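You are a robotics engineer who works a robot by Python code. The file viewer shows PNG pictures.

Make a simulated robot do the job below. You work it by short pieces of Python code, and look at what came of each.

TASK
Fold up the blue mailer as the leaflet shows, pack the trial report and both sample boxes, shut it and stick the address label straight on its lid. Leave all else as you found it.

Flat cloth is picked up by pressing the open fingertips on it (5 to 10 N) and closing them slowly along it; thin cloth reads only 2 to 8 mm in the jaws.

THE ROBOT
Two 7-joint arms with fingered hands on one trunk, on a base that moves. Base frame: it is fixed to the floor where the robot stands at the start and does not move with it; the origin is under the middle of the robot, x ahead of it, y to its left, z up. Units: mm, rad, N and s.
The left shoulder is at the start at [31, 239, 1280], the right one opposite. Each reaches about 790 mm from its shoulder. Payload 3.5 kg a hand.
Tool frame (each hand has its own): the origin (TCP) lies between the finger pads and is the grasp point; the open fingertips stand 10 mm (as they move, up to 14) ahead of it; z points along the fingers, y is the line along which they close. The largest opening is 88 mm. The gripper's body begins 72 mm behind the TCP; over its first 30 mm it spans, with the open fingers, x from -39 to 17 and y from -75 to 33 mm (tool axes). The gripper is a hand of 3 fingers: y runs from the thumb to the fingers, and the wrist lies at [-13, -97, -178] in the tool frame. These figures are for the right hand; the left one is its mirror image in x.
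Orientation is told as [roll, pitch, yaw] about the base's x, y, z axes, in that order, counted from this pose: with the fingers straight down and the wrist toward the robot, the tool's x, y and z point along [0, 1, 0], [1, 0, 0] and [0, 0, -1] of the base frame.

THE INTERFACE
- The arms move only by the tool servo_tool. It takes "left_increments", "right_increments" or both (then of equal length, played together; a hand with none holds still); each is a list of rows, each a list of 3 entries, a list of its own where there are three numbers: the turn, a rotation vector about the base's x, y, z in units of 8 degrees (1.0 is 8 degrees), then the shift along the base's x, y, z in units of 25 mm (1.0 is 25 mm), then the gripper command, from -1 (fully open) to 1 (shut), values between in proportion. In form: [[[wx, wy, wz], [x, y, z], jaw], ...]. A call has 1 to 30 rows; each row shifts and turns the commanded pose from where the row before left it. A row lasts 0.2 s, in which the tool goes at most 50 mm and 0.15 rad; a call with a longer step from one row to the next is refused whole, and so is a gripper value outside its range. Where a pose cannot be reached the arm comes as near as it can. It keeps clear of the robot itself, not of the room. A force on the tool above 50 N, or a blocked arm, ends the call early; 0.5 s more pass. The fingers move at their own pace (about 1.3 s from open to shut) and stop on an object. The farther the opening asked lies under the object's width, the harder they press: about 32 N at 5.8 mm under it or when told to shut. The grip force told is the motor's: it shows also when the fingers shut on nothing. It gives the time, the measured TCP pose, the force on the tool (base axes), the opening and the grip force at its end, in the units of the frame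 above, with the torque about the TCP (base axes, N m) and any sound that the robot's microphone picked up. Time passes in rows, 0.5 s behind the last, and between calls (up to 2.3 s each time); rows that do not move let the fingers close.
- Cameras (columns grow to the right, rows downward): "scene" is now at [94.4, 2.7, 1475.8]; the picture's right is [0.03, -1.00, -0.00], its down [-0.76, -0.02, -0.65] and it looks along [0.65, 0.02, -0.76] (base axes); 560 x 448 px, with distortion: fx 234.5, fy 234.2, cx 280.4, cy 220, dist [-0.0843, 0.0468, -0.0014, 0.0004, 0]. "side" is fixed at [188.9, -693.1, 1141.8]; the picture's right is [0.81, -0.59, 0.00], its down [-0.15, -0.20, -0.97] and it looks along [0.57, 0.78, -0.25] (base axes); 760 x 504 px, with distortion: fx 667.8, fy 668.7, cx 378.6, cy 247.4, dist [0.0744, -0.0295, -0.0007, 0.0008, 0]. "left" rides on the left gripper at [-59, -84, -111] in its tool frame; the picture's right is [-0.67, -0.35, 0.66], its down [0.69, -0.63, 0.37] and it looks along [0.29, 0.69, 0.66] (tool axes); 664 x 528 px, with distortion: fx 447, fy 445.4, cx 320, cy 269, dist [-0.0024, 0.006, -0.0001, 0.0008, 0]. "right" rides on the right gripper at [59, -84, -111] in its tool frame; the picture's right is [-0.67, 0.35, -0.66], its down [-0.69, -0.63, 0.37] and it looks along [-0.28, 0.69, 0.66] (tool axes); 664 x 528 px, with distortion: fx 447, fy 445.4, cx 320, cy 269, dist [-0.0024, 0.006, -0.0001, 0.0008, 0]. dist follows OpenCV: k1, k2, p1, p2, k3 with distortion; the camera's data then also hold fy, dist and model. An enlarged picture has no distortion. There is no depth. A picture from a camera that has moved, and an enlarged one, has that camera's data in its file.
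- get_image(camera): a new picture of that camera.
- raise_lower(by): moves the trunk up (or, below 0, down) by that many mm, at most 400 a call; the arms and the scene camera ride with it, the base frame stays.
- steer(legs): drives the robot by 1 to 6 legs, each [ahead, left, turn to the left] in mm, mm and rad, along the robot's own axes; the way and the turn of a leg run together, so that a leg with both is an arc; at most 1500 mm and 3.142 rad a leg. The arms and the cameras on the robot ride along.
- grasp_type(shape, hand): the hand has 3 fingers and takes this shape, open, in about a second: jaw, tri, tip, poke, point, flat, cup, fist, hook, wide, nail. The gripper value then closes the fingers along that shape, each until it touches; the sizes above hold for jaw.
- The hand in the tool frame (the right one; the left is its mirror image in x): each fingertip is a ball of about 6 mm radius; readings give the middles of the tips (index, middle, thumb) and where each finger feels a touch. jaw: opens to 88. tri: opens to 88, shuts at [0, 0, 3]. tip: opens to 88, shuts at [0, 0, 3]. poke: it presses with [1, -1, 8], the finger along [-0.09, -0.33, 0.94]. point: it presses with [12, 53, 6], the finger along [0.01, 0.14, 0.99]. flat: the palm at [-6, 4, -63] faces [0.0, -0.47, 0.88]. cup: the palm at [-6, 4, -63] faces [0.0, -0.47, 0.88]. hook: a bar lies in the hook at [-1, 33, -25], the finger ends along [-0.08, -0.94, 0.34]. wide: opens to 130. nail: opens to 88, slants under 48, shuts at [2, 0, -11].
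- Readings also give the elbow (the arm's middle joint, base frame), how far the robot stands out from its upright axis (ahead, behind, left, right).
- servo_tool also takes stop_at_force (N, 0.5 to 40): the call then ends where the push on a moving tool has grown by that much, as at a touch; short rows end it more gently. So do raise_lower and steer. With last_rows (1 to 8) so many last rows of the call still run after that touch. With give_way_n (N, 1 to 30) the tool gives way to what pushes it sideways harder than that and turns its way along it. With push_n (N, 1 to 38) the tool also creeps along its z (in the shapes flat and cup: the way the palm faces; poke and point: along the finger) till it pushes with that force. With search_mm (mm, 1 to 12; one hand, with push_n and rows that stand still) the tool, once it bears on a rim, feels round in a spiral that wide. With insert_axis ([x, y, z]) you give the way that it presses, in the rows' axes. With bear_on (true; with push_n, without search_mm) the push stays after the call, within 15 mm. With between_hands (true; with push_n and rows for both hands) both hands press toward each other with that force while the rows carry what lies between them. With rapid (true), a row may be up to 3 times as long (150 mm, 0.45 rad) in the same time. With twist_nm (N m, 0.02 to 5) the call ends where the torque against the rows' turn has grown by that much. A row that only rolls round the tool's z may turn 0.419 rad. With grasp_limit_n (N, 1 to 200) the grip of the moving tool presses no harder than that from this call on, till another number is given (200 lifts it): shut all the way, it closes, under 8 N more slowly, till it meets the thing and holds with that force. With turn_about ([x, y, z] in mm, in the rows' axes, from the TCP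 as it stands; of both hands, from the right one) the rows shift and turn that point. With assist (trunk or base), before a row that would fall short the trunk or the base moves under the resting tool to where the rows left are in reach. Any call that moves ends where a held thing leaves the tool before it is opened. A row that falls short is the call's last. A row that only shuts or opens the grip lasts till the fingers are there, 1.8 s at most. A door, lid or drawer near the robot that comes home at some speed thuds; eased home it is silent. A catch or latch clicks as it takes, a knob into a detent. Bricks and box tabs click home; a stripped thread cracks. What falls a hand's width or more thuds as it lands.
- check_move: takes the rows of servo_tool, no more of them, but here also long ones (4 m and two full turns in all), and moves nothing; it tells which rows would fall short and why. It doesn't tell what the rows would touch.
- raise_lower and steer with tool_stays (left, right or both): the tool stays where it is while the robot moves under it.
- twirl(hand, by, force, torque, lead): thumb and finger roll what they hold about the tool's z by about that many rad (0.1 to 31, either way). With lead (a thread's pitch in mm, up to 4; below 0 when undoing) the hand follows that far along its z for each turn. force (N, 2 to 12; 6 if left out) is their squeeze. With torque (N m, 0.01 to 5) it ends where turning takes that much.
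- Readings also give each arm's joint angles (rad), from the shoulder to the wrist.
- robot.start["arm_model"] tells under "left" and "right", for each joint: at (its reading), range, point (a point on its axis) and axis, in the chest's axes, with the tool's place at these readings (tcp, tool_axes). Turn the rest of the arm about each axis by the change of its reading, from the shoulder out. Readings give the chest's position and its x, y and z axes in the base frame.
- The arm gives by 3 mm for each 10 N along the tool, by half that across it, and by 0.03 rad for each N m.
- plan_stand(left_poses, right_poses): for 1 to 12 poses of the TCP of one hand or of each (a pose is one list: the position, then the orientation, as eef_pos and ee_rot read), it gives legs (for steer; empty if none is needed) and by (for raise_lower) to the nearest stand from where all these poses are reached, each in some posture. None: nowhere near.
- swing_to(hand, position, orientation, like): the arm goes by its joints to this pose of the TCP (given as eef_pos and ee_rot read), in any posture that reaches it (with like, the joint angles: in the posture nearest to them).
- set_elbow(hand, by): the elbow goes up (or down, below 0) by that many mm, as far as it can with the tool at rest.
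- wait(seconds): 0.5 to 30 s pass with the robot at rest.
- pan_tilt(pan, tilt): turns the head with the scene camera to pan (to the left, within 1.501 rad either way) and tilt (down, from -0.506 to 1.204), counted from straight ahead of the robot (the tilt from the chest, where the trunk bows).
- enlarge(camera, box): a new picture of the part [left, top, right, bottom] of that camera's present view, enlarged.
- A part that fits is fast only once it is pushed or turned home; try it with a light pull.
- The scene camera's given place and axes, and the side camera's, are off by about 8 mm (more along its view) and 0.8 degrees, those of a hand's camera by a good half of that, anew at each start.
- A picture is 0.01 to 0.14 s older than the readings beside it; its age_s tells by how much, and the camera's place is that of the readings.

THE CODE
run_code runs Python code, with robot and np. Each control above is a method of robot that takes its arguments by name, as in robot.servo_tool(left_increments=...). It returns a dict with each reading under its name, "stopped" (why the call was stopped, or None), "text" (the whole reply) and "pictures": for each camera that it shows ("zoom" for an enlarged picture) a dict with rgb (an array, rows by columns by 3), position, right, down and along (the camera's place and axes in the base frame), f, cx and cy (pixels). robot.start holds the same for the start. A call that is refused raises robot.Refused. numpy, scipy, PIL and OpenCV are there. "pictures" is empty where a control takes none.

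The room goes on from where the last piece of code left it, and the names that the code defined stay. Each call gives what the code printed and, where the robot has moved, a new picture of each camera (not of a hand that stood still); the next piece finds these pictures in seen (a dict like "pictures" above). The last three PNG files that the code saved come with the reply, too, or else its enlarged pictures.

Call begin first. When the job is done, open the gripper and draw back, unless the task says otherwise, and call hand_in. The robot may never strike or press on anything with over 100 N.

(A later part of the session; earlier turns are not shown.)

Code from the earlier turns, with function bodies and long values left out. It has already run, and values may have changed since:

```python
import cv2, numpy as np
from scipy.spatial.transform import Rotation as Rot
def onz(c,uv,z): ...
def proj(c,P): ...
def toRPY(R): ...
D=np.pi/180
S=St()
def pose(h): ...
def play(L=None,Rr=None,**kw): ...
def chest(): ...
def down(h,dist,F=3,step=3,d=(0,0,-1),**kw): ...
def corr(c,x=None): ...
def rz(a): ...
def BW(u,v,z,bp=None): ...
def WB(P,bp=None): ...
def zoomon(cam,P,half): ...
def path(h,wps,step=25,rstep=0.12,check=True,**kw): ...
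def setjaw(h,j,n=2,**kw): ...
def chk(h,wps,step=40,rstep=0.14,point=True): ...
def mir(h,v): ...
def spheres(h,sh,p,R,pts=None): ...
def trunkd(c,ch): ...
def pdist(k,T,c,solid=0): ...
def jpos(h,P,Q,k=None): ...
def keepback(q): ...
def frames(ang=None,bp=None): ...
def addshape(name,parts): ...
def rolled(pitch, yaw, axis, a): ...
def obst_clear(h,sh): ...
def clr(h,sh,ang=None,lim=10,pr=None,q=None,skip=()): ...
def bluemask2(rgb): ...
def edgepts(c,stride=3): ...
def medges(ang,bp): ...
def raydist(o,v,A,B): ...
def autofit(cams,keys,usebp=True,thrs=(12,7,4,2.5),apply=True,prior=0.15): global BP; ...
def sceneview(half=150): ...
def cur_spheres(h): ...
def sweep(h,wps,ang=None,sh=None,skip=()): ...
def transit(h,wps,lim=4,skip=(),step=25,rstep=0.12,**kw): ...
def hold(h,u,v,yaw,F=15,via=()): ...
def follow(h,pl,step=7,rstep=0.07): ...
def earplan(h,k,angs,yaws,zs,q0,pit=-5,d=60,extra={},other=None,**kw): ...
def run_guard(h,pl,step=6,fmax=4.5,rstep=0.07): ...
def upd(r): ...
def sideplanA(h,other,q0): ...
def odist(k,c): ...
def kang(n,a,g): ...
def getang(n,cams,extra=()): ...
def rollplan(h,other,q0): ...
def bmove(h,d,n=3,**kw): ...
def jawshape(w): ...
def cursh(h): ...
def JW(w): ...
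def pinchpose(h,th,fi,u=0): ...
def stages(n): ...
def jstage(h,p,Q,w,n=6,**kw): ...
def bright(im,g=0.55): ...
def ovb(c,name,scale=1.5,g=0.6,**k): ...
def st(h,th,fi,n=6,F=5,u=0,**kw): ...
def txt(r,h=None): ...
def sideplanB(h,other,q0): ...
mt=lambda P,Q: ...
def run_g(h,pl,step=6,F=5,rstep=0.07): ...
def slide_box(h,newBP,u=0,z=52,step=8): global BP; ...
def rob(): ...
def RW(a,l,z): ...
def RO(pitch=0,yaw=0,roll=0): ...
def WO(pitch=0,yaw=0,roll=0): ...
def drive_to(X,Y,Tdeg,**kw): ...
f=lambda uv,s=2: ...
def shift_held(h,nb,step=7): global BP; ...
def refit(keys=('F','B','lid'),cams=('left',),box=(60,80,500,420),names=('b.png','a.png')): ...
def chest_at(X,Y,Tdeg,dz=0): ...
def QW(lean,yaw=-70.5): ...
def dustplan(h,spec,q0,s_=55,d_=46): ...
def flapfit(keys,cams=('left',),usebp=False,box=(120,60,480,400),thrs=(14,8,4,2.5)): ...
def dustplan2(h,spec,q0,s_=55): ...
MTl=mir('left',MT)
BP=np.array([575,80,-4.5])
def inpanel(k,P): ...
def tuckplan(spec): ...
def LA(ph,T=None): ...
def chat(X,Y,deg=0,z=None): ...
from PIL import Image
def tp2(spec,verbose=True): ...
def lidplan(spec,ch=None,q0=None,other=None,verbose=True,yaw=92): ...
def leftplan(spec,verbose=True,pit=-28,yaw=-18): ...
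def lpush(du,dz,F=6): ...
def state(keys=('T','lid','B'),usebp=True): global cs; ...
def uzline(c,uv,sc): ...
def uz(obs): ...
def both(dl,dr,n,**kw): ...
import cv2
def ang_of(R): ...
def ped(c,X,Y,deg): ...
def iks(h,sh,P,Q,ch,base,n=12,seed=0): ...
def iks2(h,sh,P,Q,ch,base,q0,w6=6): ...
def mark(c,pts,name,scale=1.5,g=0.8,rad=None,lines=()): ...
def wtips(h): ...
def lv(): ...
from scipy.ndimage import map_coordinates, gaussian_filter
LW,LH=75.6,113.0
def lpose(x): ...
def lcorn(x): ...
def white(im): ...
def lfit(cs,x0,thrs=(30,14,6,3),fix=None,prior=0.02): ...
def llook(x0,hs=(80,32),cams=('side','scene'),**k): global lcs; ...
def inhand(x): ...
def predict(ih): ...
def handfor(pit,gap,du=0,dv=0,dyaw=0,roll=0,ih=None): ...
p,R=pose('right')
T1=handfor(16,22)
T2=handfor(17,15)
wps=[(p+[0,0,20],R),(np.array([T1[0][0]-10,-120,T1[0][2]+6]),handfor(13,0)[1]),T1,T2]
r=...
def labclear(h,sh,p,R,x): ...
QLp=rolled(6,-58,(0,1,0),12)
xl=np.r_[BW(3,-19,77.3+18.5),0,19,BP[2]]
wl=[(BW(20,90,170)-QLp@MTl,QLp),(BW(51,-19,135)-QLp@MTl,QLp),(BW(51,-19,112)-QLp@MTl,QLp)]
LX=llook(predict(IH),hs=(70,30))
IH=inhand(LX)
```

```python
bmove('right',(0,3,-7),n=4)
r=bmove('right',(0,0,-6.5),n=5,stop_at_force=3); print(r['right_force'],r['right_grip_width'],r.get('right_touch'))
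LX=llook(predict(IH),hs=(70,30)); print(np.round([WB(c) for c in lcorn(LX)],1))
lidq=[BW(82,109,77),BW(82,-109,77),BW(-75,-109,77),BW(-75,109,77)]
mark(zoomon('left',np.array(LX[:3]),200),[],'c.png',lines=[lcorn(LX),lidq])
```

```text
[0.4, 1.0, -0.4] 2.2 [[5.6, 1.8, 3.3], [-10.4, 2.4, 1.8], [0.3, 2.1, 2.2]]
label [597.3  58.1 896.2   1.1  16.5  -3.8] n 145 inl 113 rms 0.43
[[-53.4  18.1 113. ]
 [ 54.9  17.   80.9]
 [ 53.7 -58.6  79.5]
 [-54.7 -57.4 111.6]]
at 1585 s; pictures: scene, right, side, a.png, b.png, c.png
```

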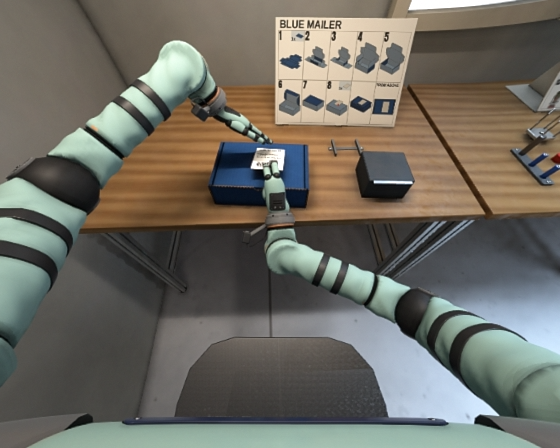

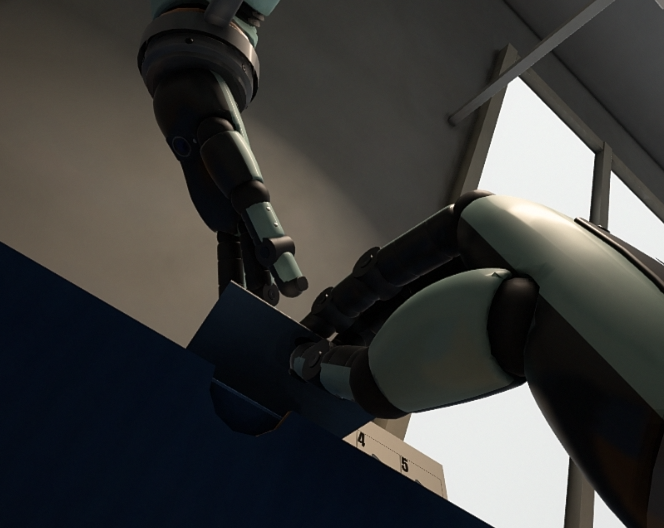

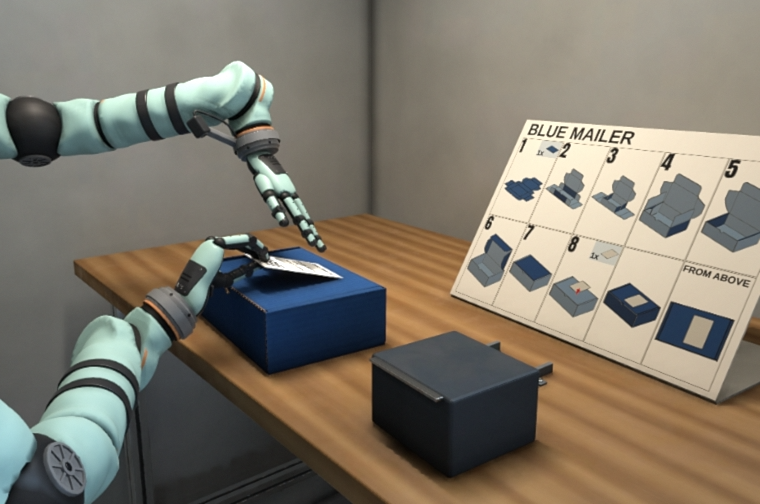

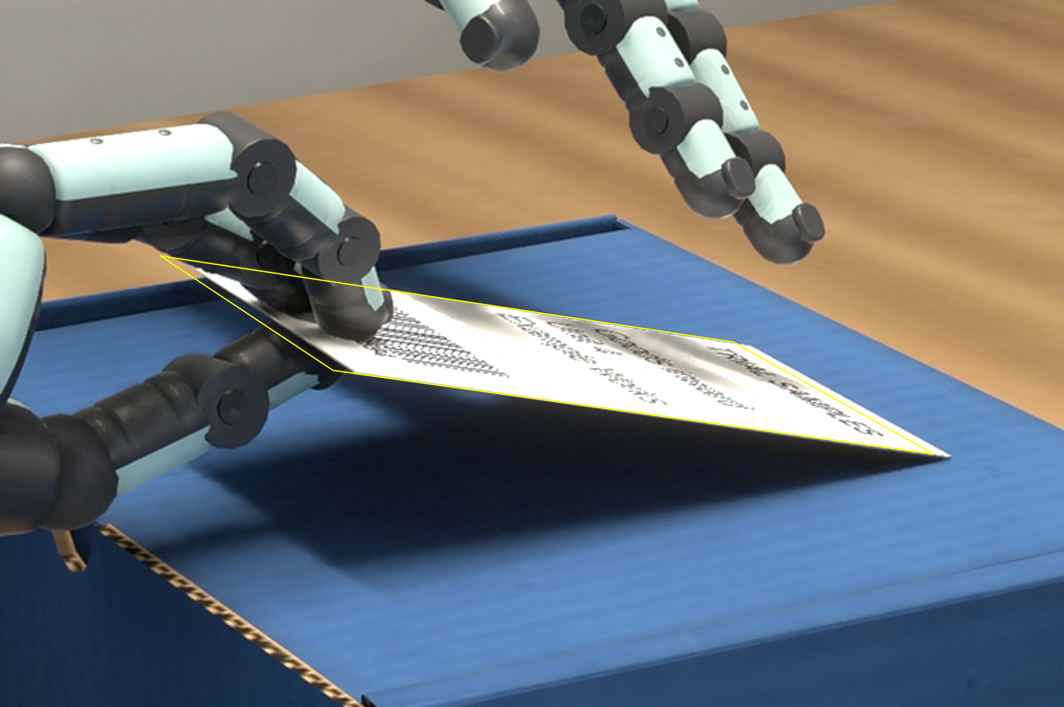

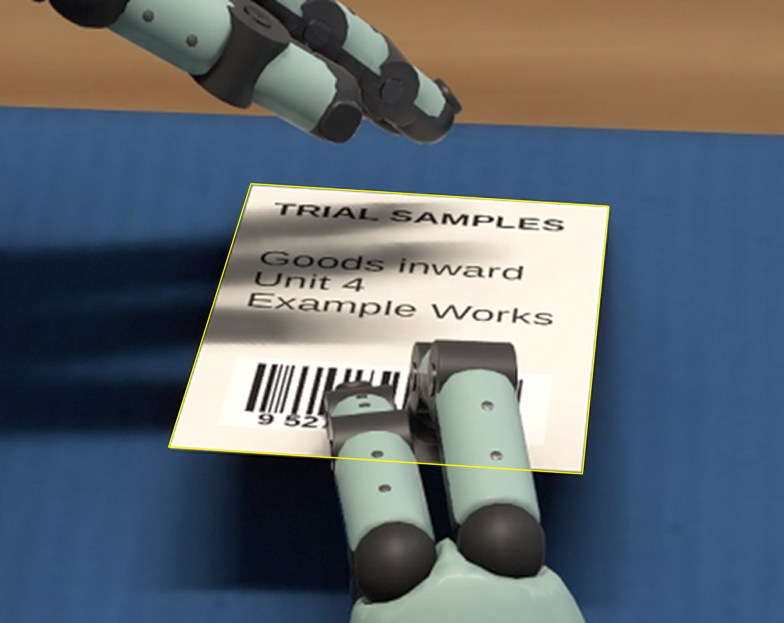

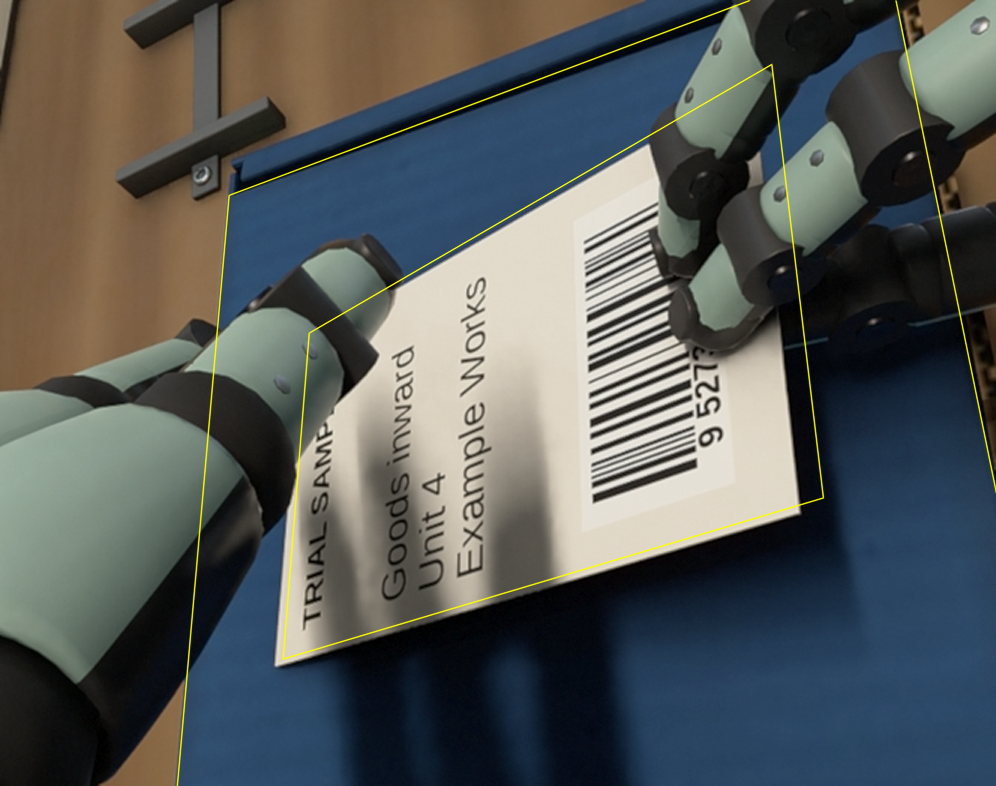

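```python
p,R=pose('right'); piv=lcorn(LX)[2]; Rz=rz(0.8)
path('right',[(piv+Rz@(p-piv)+[0,0,-1.5],Rz@R)],step=0.8,rstep=0.005,stop_at_force=3)
IH2=inhand(LX); LX=llook(LX,hs=(70,30)); print(np.round([WB(c) for c in lcorn(LX)],1),S.last['right_force'],S.last.get('right_touch'))
def edge_dir(c,A,B,z,thr=14,n=30,mode='white'):
    cc=corr(c); f=c['rgb'].astype('f4'); w=white(c['rgb']) if mode=='white' else gaussian_filter(f[...,2]-f[...,0],0.8)
    a,b=proj(cc,A)[0],proj(cc,B)[0]; d=(b-a)/np.linalg.norm(b-a); nn=np.array([-d[1],d[0]]); P=[]
    for s in np.linspace(0.03,0.97,n):
        uv=a+(b-a)*s; o=np.arange(-thr,thr,0.25); pts=uv+o[:,None]*nn
        if pts.min()<1 or pts[:,0].max()>w.shape[1]-2 or pts[:,1].max()>w.shape[0]-2: continue
        v=map_coordinates(w,[pts[:,1],pts[:,0]],order=1); g=np.abs(v[:-8]-v[8:]); j=g.argmax()
        if g[j]>15: P.append(onz(cc,uv+(o[j]+1)*nn,z)[:2])
    P=np.array(P); vx,vy,x0,y0=cv2.fitLine(P.astype('f4'),cv2.DIST_HUBER,0.15,0.001,0.0001).ravel(); res=(P-[x0,y0])@[-vy,vx]
    return round(float((np.degrees(np.arctan2(vy,vx))+45)%90-45),2),np.round(WB([x0,y0,z])[:2],1),len(P),round(float(np.median(abs(res))),2)
c=zoomon('scene',BW(40,-10,77),52); C=lcorn(LX)
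print('label far',edge_dir(c,C[1],C[2],877.5),'lid back',edge_dir(c,BW(82,100,77),BW(82,-100,77),877.5,mode='blue'))
```

```text
label [597.8  57.1 895.3   1.3  15.5  -3.4] n 148 inl 114 rms 0.41
[[-53.5  16.7 111.2]
 [ 55.4  16.5  81. ]
 [ 54.8 -59.1  79.4]
 [-54.1 -58.9 109.6]] [0.4, -0.3, -0.2] [[4.5, 1.2, 3.2], [-10.6, 1.8, 2.1], [0.8, 0.9, 2.1]]
label far (-4.67, array([ 58.5, -21.4]), 30, 0.13) lid back (-3.24, array([80.6,  6.8]), 30, 0.2)
at 1586 s; pictures: scene, side, a.png, b.png
```

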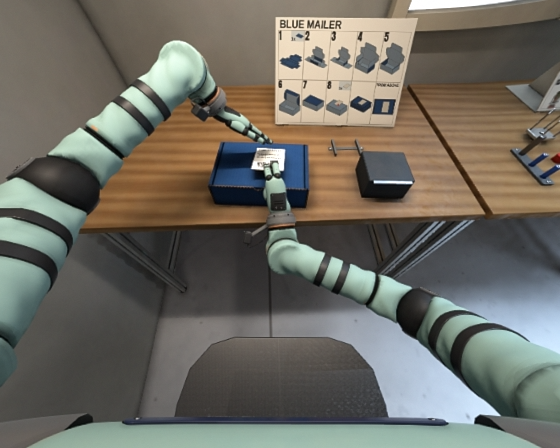

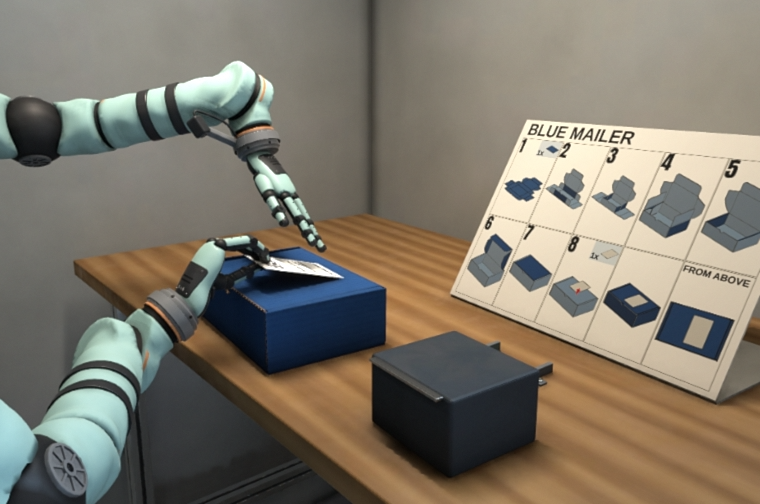

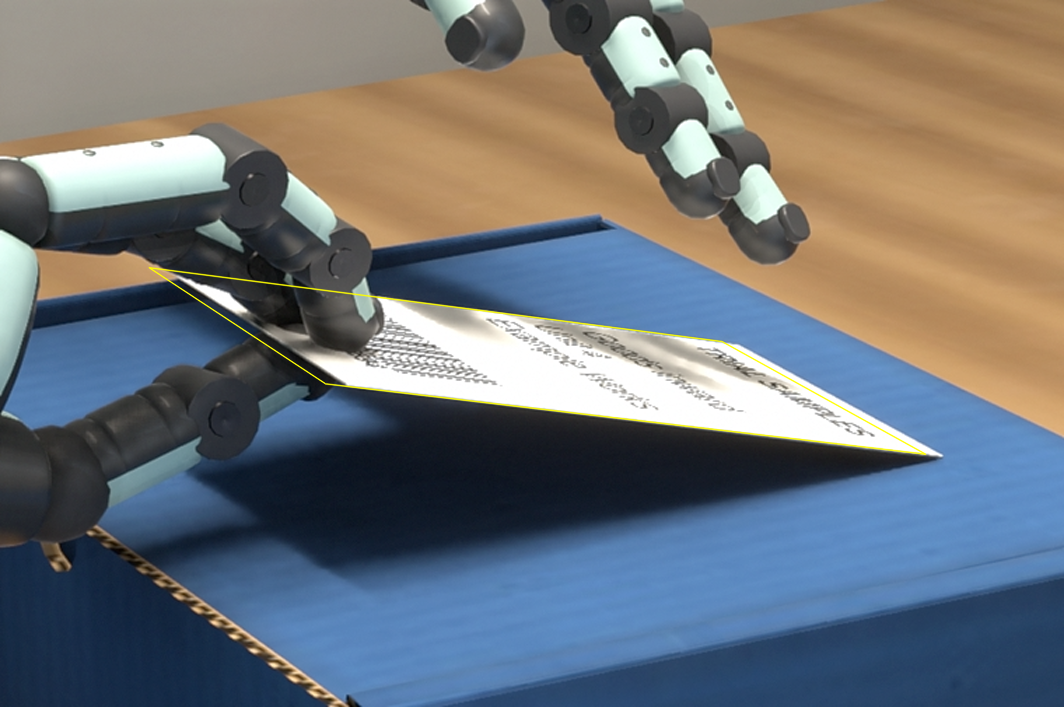

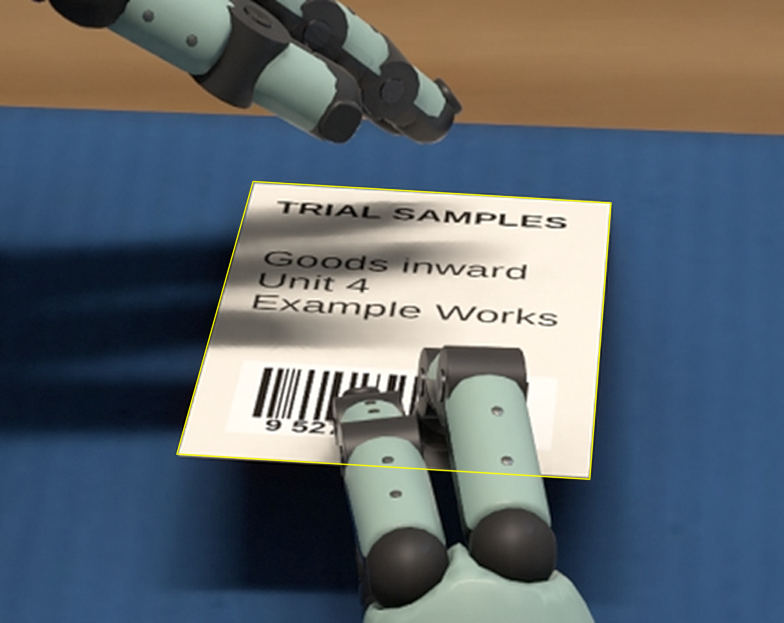

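```python
path('left',[(BW(52,-21,94)-QLp@MTl,QLp)],step=5)
r=down('left',9.5,F=2,step=0.8); print(r['left_force'],r.get('left_touch'),np.round(WB(pose('left')[0]+pose('left')[1]@MTl),1),r['right_force'],r.get('right_touch'))
r=upd(robot.wait(seconds=0.5)); print(r['left_force'],r.get('left_touch'))
LX=llook(LX,hs=(70,30)); print(np.round([WB(c) for c in lcorn(LX)],1))
c=zoomon('scene',BW(40,-10,77),52); C=lcorn(LX)
print('label far',edge_dir(c,C[1],C[2],877.5),'lid back',edge_dir(c,BW(82,100,77),BW(82,-100,77),877.5,mode='blue'))
```

```text
[-0.1, -0.1, 0.6] [None, [9.1, 90.1, -11.6], None] [ 52.4 -22.1  84.1] [0.3, 0.2, -0.2] [[5.6, 1.7, 3.6], [-9.8, 2.5, 2.6], [1.1, 0.1, 1.8]]
[0.1, 0.0, 0.6] [None, [9.4, 88.5, -10.1], None]
label [597.9  57.2 894.8   0.3  15.9  -3.3] n 122 inl 92 rms 0.43
[[-53.5  16.7 110.4]
 [ 55.2  16.7  79.5]
 [ 55.1 -58.9  79.2]
 [-53.6 -58.9 110.1]]
label far (-5.54, array([ 57.8, -45.2]), 30, 4.42) lid back (-3.17, array([ 80.9, -24.4]), 25, 0.21)
at 1591 s; pictures: scene, left, side, a.png, b.png
```

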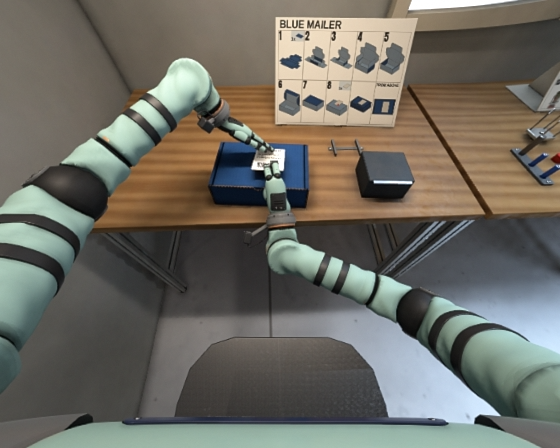

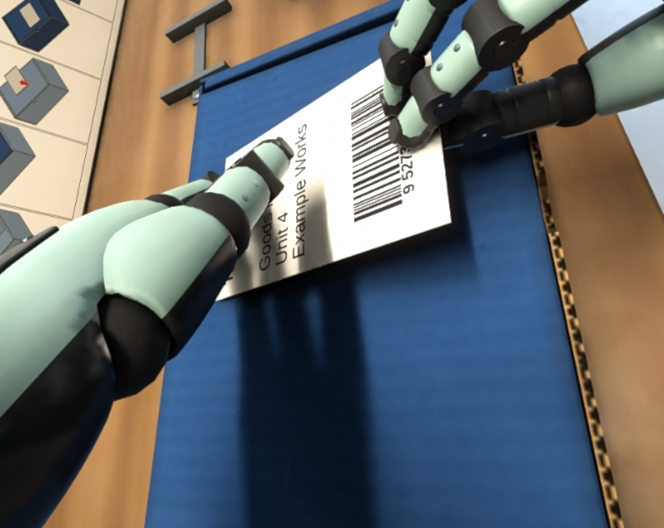

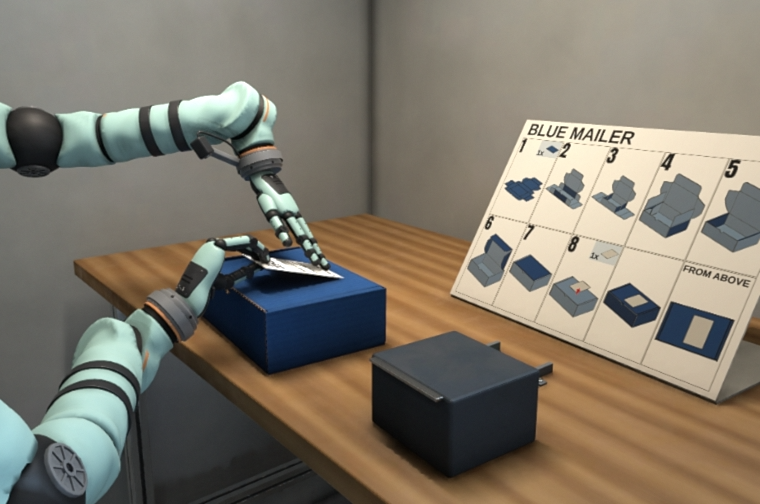

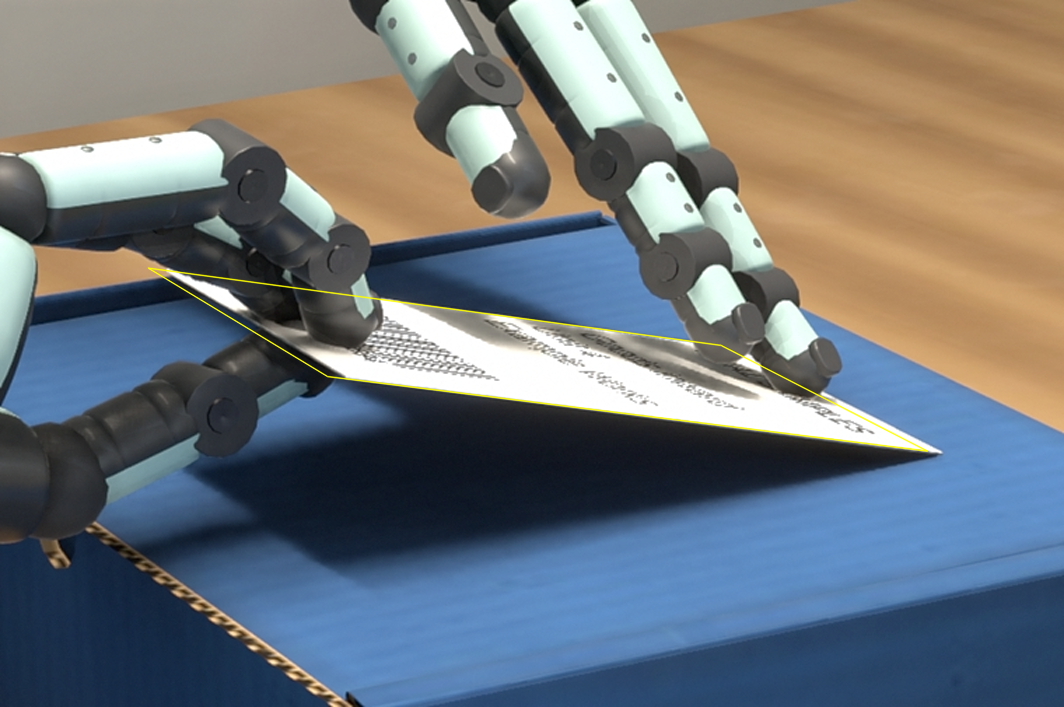

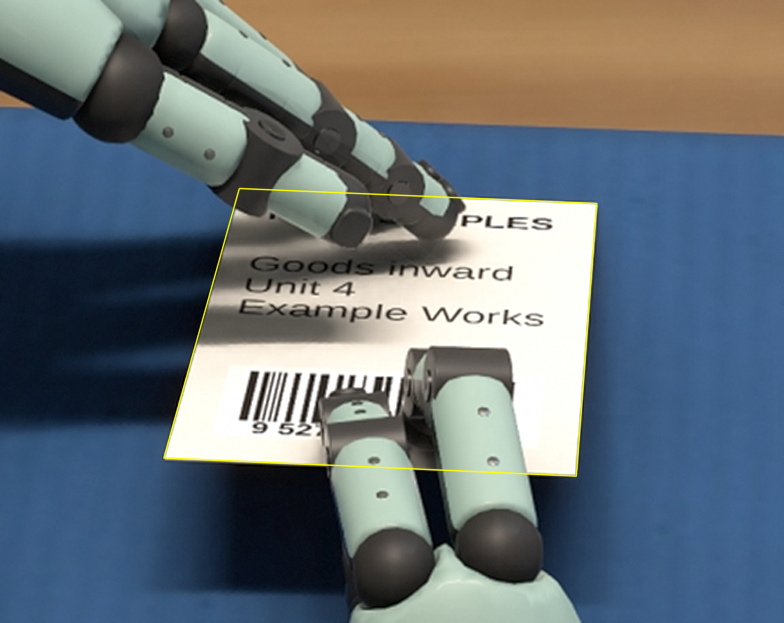

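```python
print({k:v for k,v in sweep('right',[pose('right')],sh='shut').items() if k in('F','lid','T','table')})
r=down('left',1.8,F=3,step=0.6); print(r['left_force'],r.get('left_touch'),np.round(WB(pose('left')[0]+pose('left')[1]@MTl),1))
rows=[[[0,0,0],[0,0,0],j] for j in np.linspace(JW(3.5),JW(9),4).tolist()]+[[[0,0,0],[0,0,0],JW(9)]]*3
r=play(None,rows); print(r['right_force'],r['right_grip_width'],r.get('right_touch'),S.last['right_fingertips'],r['left_force'],r.get('left_touch'))
x0=LX.copy(); x0[2]-=2.5; x0[4]-=2.7
LX=llook(x0,hs=(70,30)); print(np.round([WB(c) for c in lcorn(LX)],1))
```

```text
{'F': (6, 'thumb', 0, 1.0), 'lid': (10, 'thumb', 0, 1.0), 'T': (10, 'thumb', 0, 1.0), 'table': (46, 'flange', 0, 1.0)}
[-1.0, 0.4, 0.7] [None, [8.7, 89.9, -13.9], None] [ 52.2 -21.7  83.6]
[-0.6, 0.4, 0.4] 5.9 None [[4.9, 9.5, 3.2], [-8.9, 8.2, 3.9], [0.0, -6.6, 2.1]] [-0.6, -0.8, 2.3] [None, [9.0, 89.9, -11.7], None]
label [600.9  57.  893.1   0.2  14.9  -3.4] n 123 inl 107 rms 0.5
[[-50.7  16.8 107.8]
 [ 58.5  16.5  78.7]
 [ 58.2 -59.1  78.4]
 [-51.  -58.8 107.5]]
at 1594 s; pictures: scene, right, side, a.png, b.png
```

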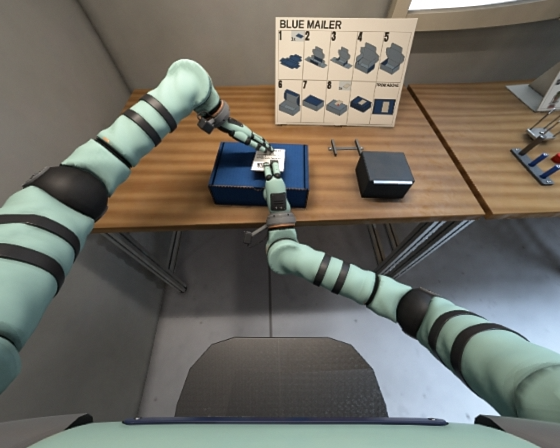

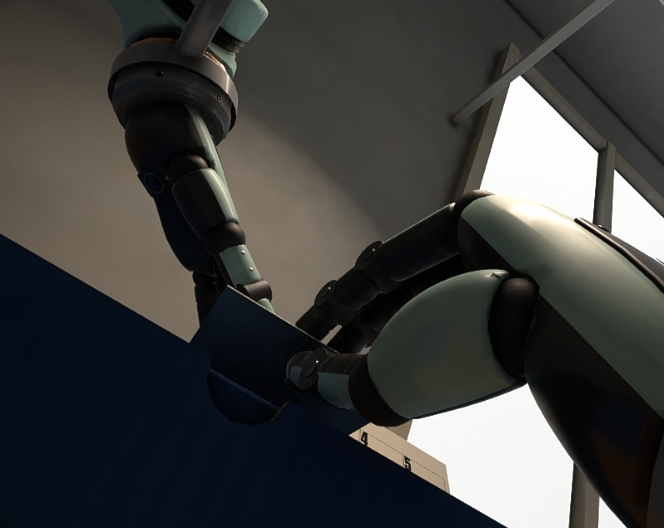

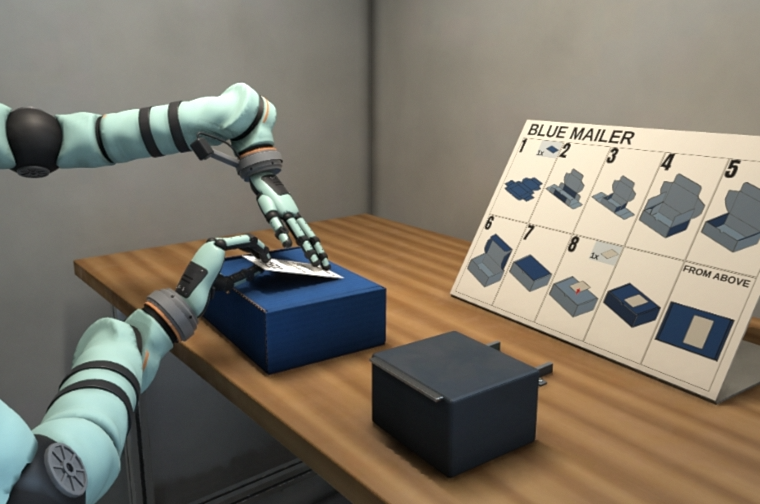

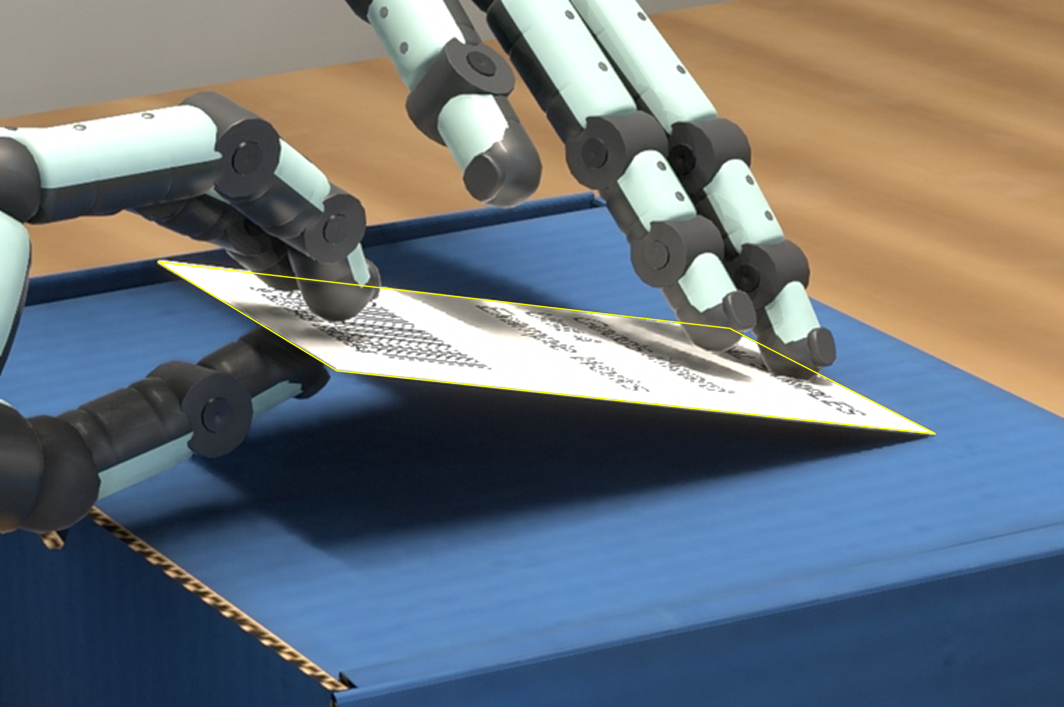

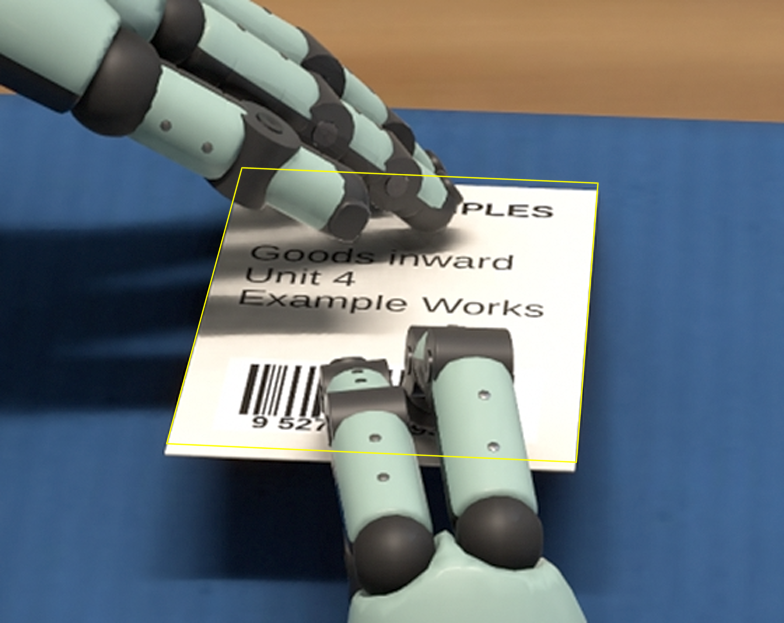

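```python
r=down('right',26,F=3,step=1.6,d=rz(BP[2])@np.array([-1.,0,0])); print(r['right_force'],r.get('right_touch'),r['left_force'],r.get('left_touch'),[l for l in r['text'].split('\n') if 'sound' in l.lower() or 'hear' in l.lower()])
LX=llook(np.r_[BW(1,-21,77.8),0,0,BP[2]],hs=(70,30)); print(np.round([WB(c) for c in lcorn(LX)],1))
```

```text
[-0.3, -0.5, 0.2] None [-0.3, -0.3, 1.2] [None, [10.1, 88.8, -10.1], None] []
label [598.3  57.6 877.6   0.2  -0.9  -3.5] n 125 inl 107 rms 0.33
[[-55.2  17.5  76.9]
 [ 57.8  16.9  78.7]
 [ 57.5 -58.7  78.3]
 [-55.5 -58.1  76.5]]
at 1598 s; pictures: scene, right, side, a.png, b.png
```

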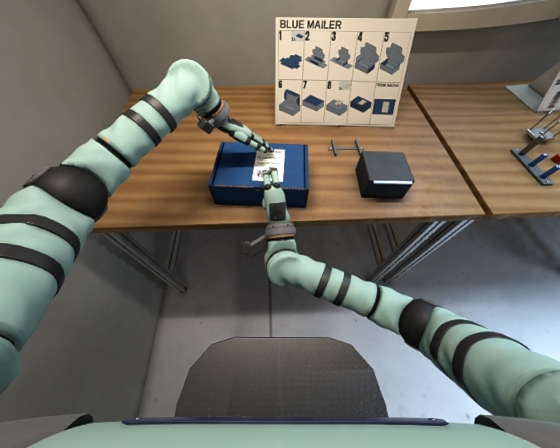

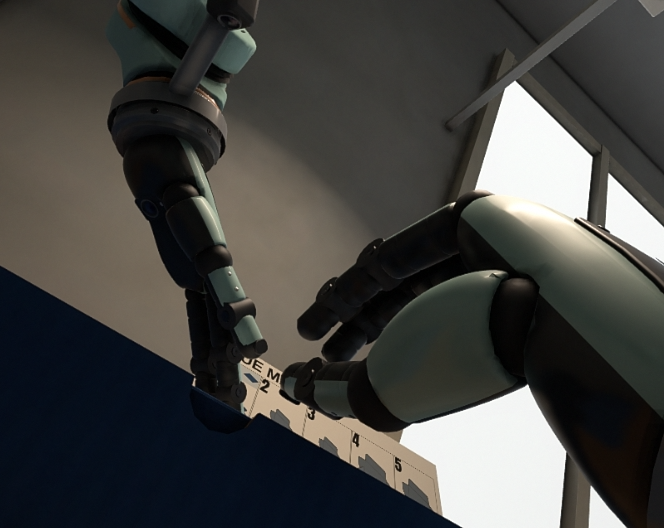

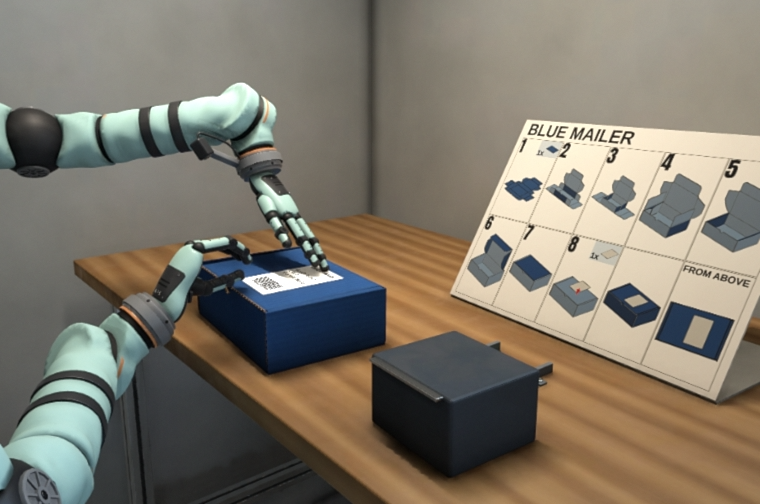

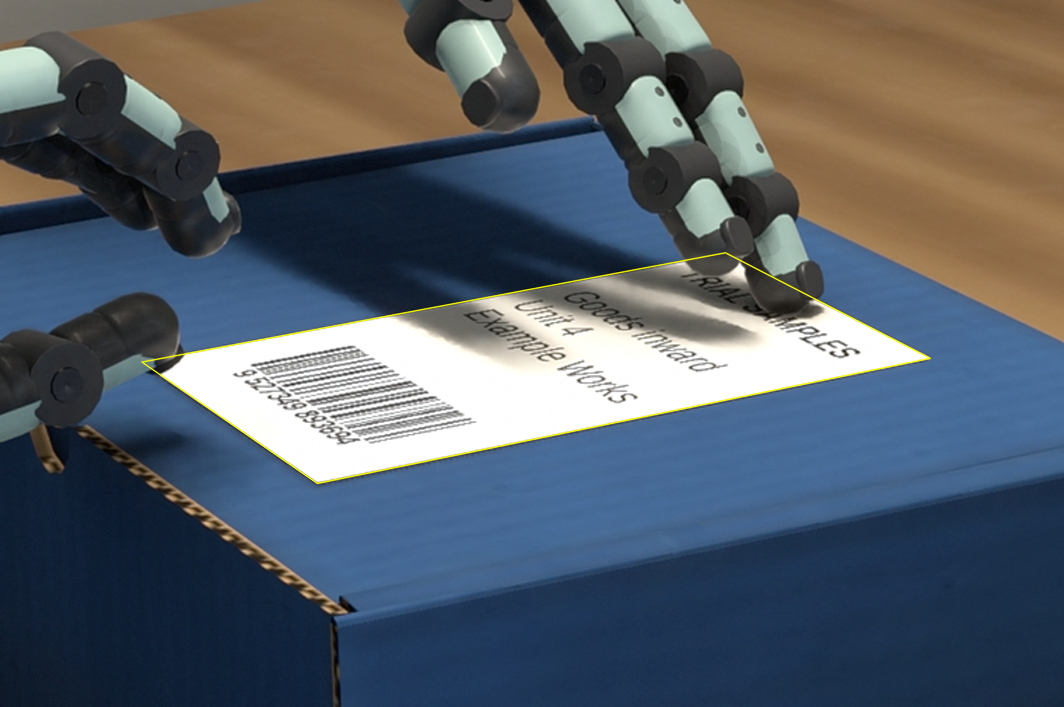

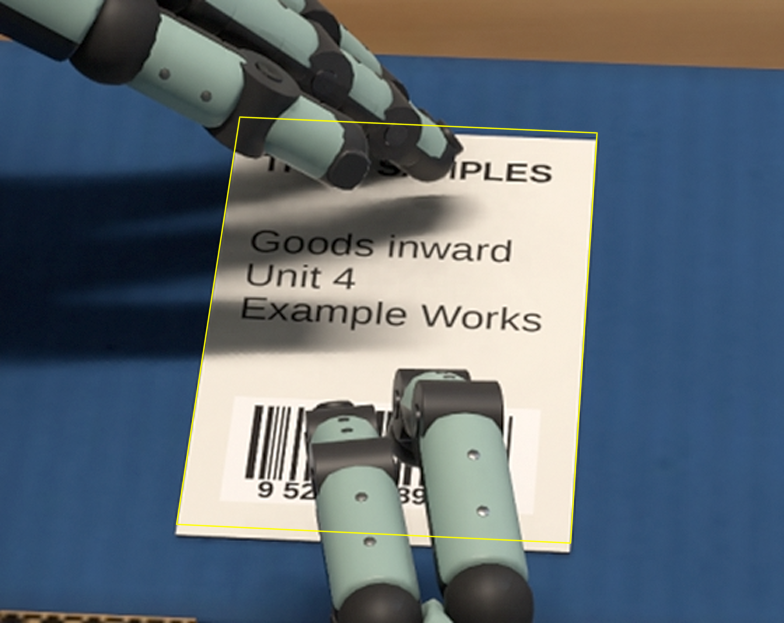

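```python
p,R=pose('right'); wr=[(p+rz(BP[2])@[-35,0,12],R),(np.array([450,-200,960.]),WO(-70,12))]
transit('right',wr,lim=3); setjaw('right',-1,grasp_limit_n=200)
def tipL(): return np.round(WB(pose('left')[0]+pose('left')[1]@MTl),1)
for i in range(3):
    r=down('left',1.6,F=6,step=0.8); r=upd(robot.wait(seconds=0.6)); print(r['left_force'],r.get('left_touch'),tipL())
    if r['left_force'][2]>6: break
LX=llook(LX,hs=(70,30)); print(np.round([WB(c) for c in lcorn(LX)],1))
```

```text
min clearance [('F', (16, 'thumbtip', 0, 0.25)), ('lid', (17, 'thumbtip', 0, 0.25))]
[0.1, -0.2, 2.0] [None, [9.1, 90.3, -11.5], None] [ 51.8 -21.7  81.2]
[-0.2, 0.1, 2.4] [None, [9.5, 90.1, -13.3], None] [ 51.7 -21.5  80.8]
[-1.4, 1.9, 5.4] [None, [9.9, 89.5, -11.8], None] [ 52.3 -20.6  79.9]
label [598.2  57.6 877.6   0.2  -0.8  -3.5] n 133 inl 106 rms 0.3
[[-55.3  17.4  76.9]
 [ 57.7  16.8  78.6]
 [ 57.4 -58.8  78.3]
 [-55.6 -58.2  76.6]]
at 1612 s; pictures: scene, right, side, a.png, b.png
```

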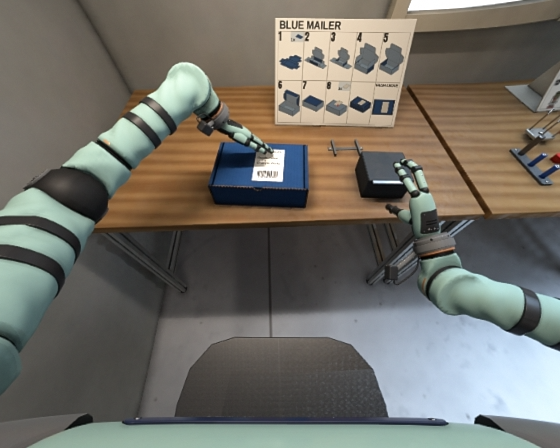

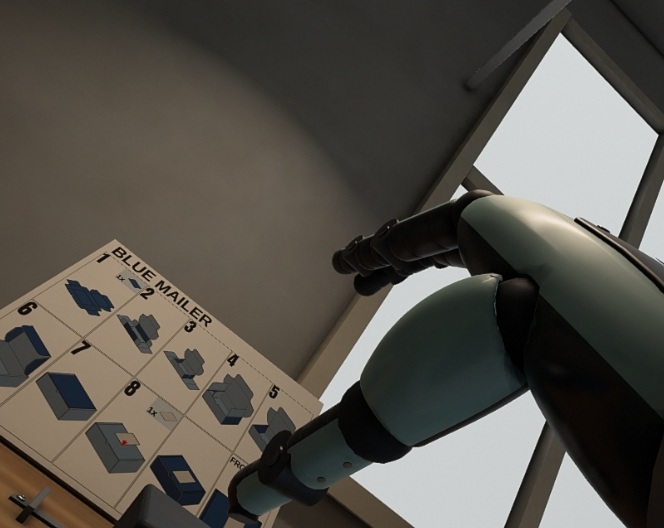

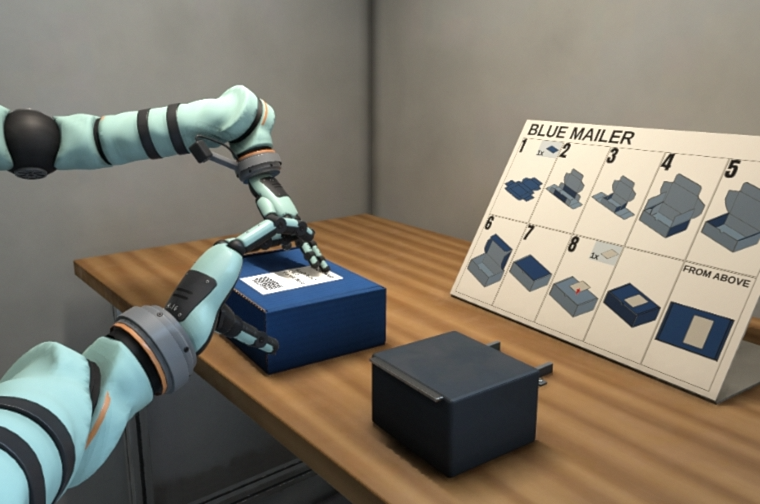

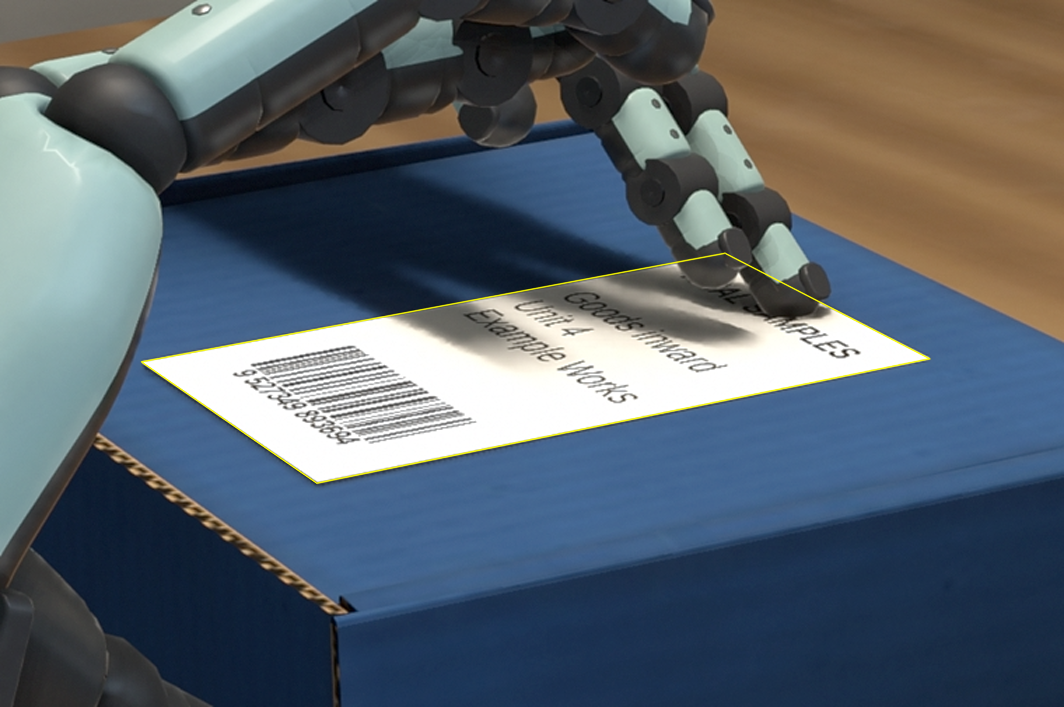

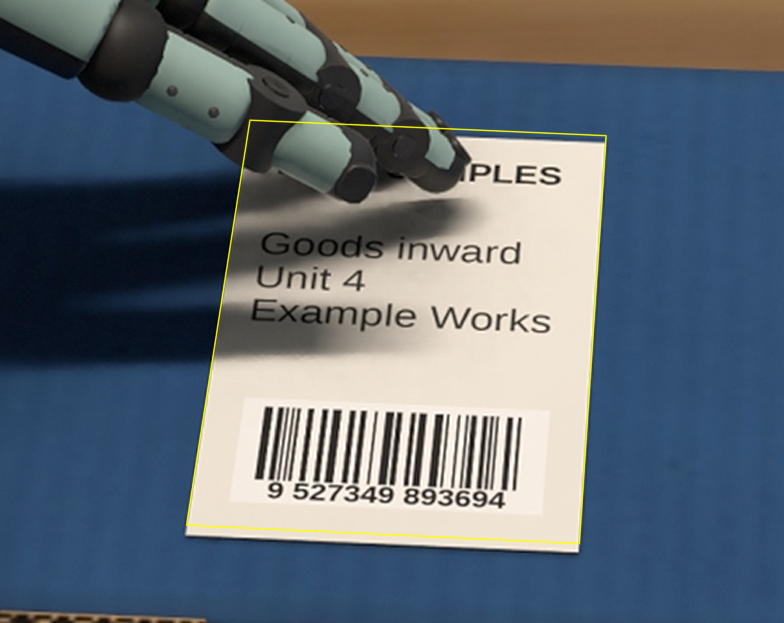

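```python
def pressat(u,v,F=7,Q=None,zmin=70,hold=1.0):
    Q=QLp if Q is None else Q
    p,R=pose('left'); t=tipL()
    path('left',[(BW(t[0],t[1],93)-R@MTl,R),(BW(u,v,93)-Q@MTl,Q),(BW(u,v,86)-Q@MTl,Q)],step=12)
    for i in range(10):
        r=down('left',2.0,F=F,step=1.0); r=upd(robot.wait(seconds=0.5)); f=r['left_force'][2]
        if f>F-1 or tipL()[2]<zmin: break
    r=upd(robot.wait(seconds=hold)); print((u,v),r['left_force'],r.get('left_touch'),tipL(),[l for l in r['text'].split('\n') if 'sound' in l.lower()])
r=down('left',1.6,F=6,step=0.8); r=upd(robot.wait(seconds=1.5)); print(r['left_force'],r.get('left_touch'),tipL())
QL2=rolled(2,-50,(0,1,0),0)
pressat(5,-21,F=7,Q=QL2)
LX=llook(LX,hs=(70,30)); print(np.round([WB(c) for c in lcorn(LX)],1))
cd=zoomon('side',BW(-10,-60,52),120); Image.fromarray(bright(cd['rgb'])).save('c.png')
```

```text
[-0.5, 0.1, 4.1] [None, [9.5, 90.4, -14.9], None] [ 52.1 -21.6  79.9]
(5, -21) [-0.1, -0.4, 8.4] [None, [8.6, 89.6, -14.2], None] [  3.6 -22.4  78. ] []
label [598.2  57.6 877.3   0.2  -1.1  -3.4] n 145 inl 111 rms 0.32
[[-55.3  17.3  76.4]
 [ 57.7  16.9  78.6]
 [ 57.4 -58.6  78.3]
 [-55.5 -58.2  76.1]]
at 1624 s; pictures: scene, left, side, a.png, b.png, c.png
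```

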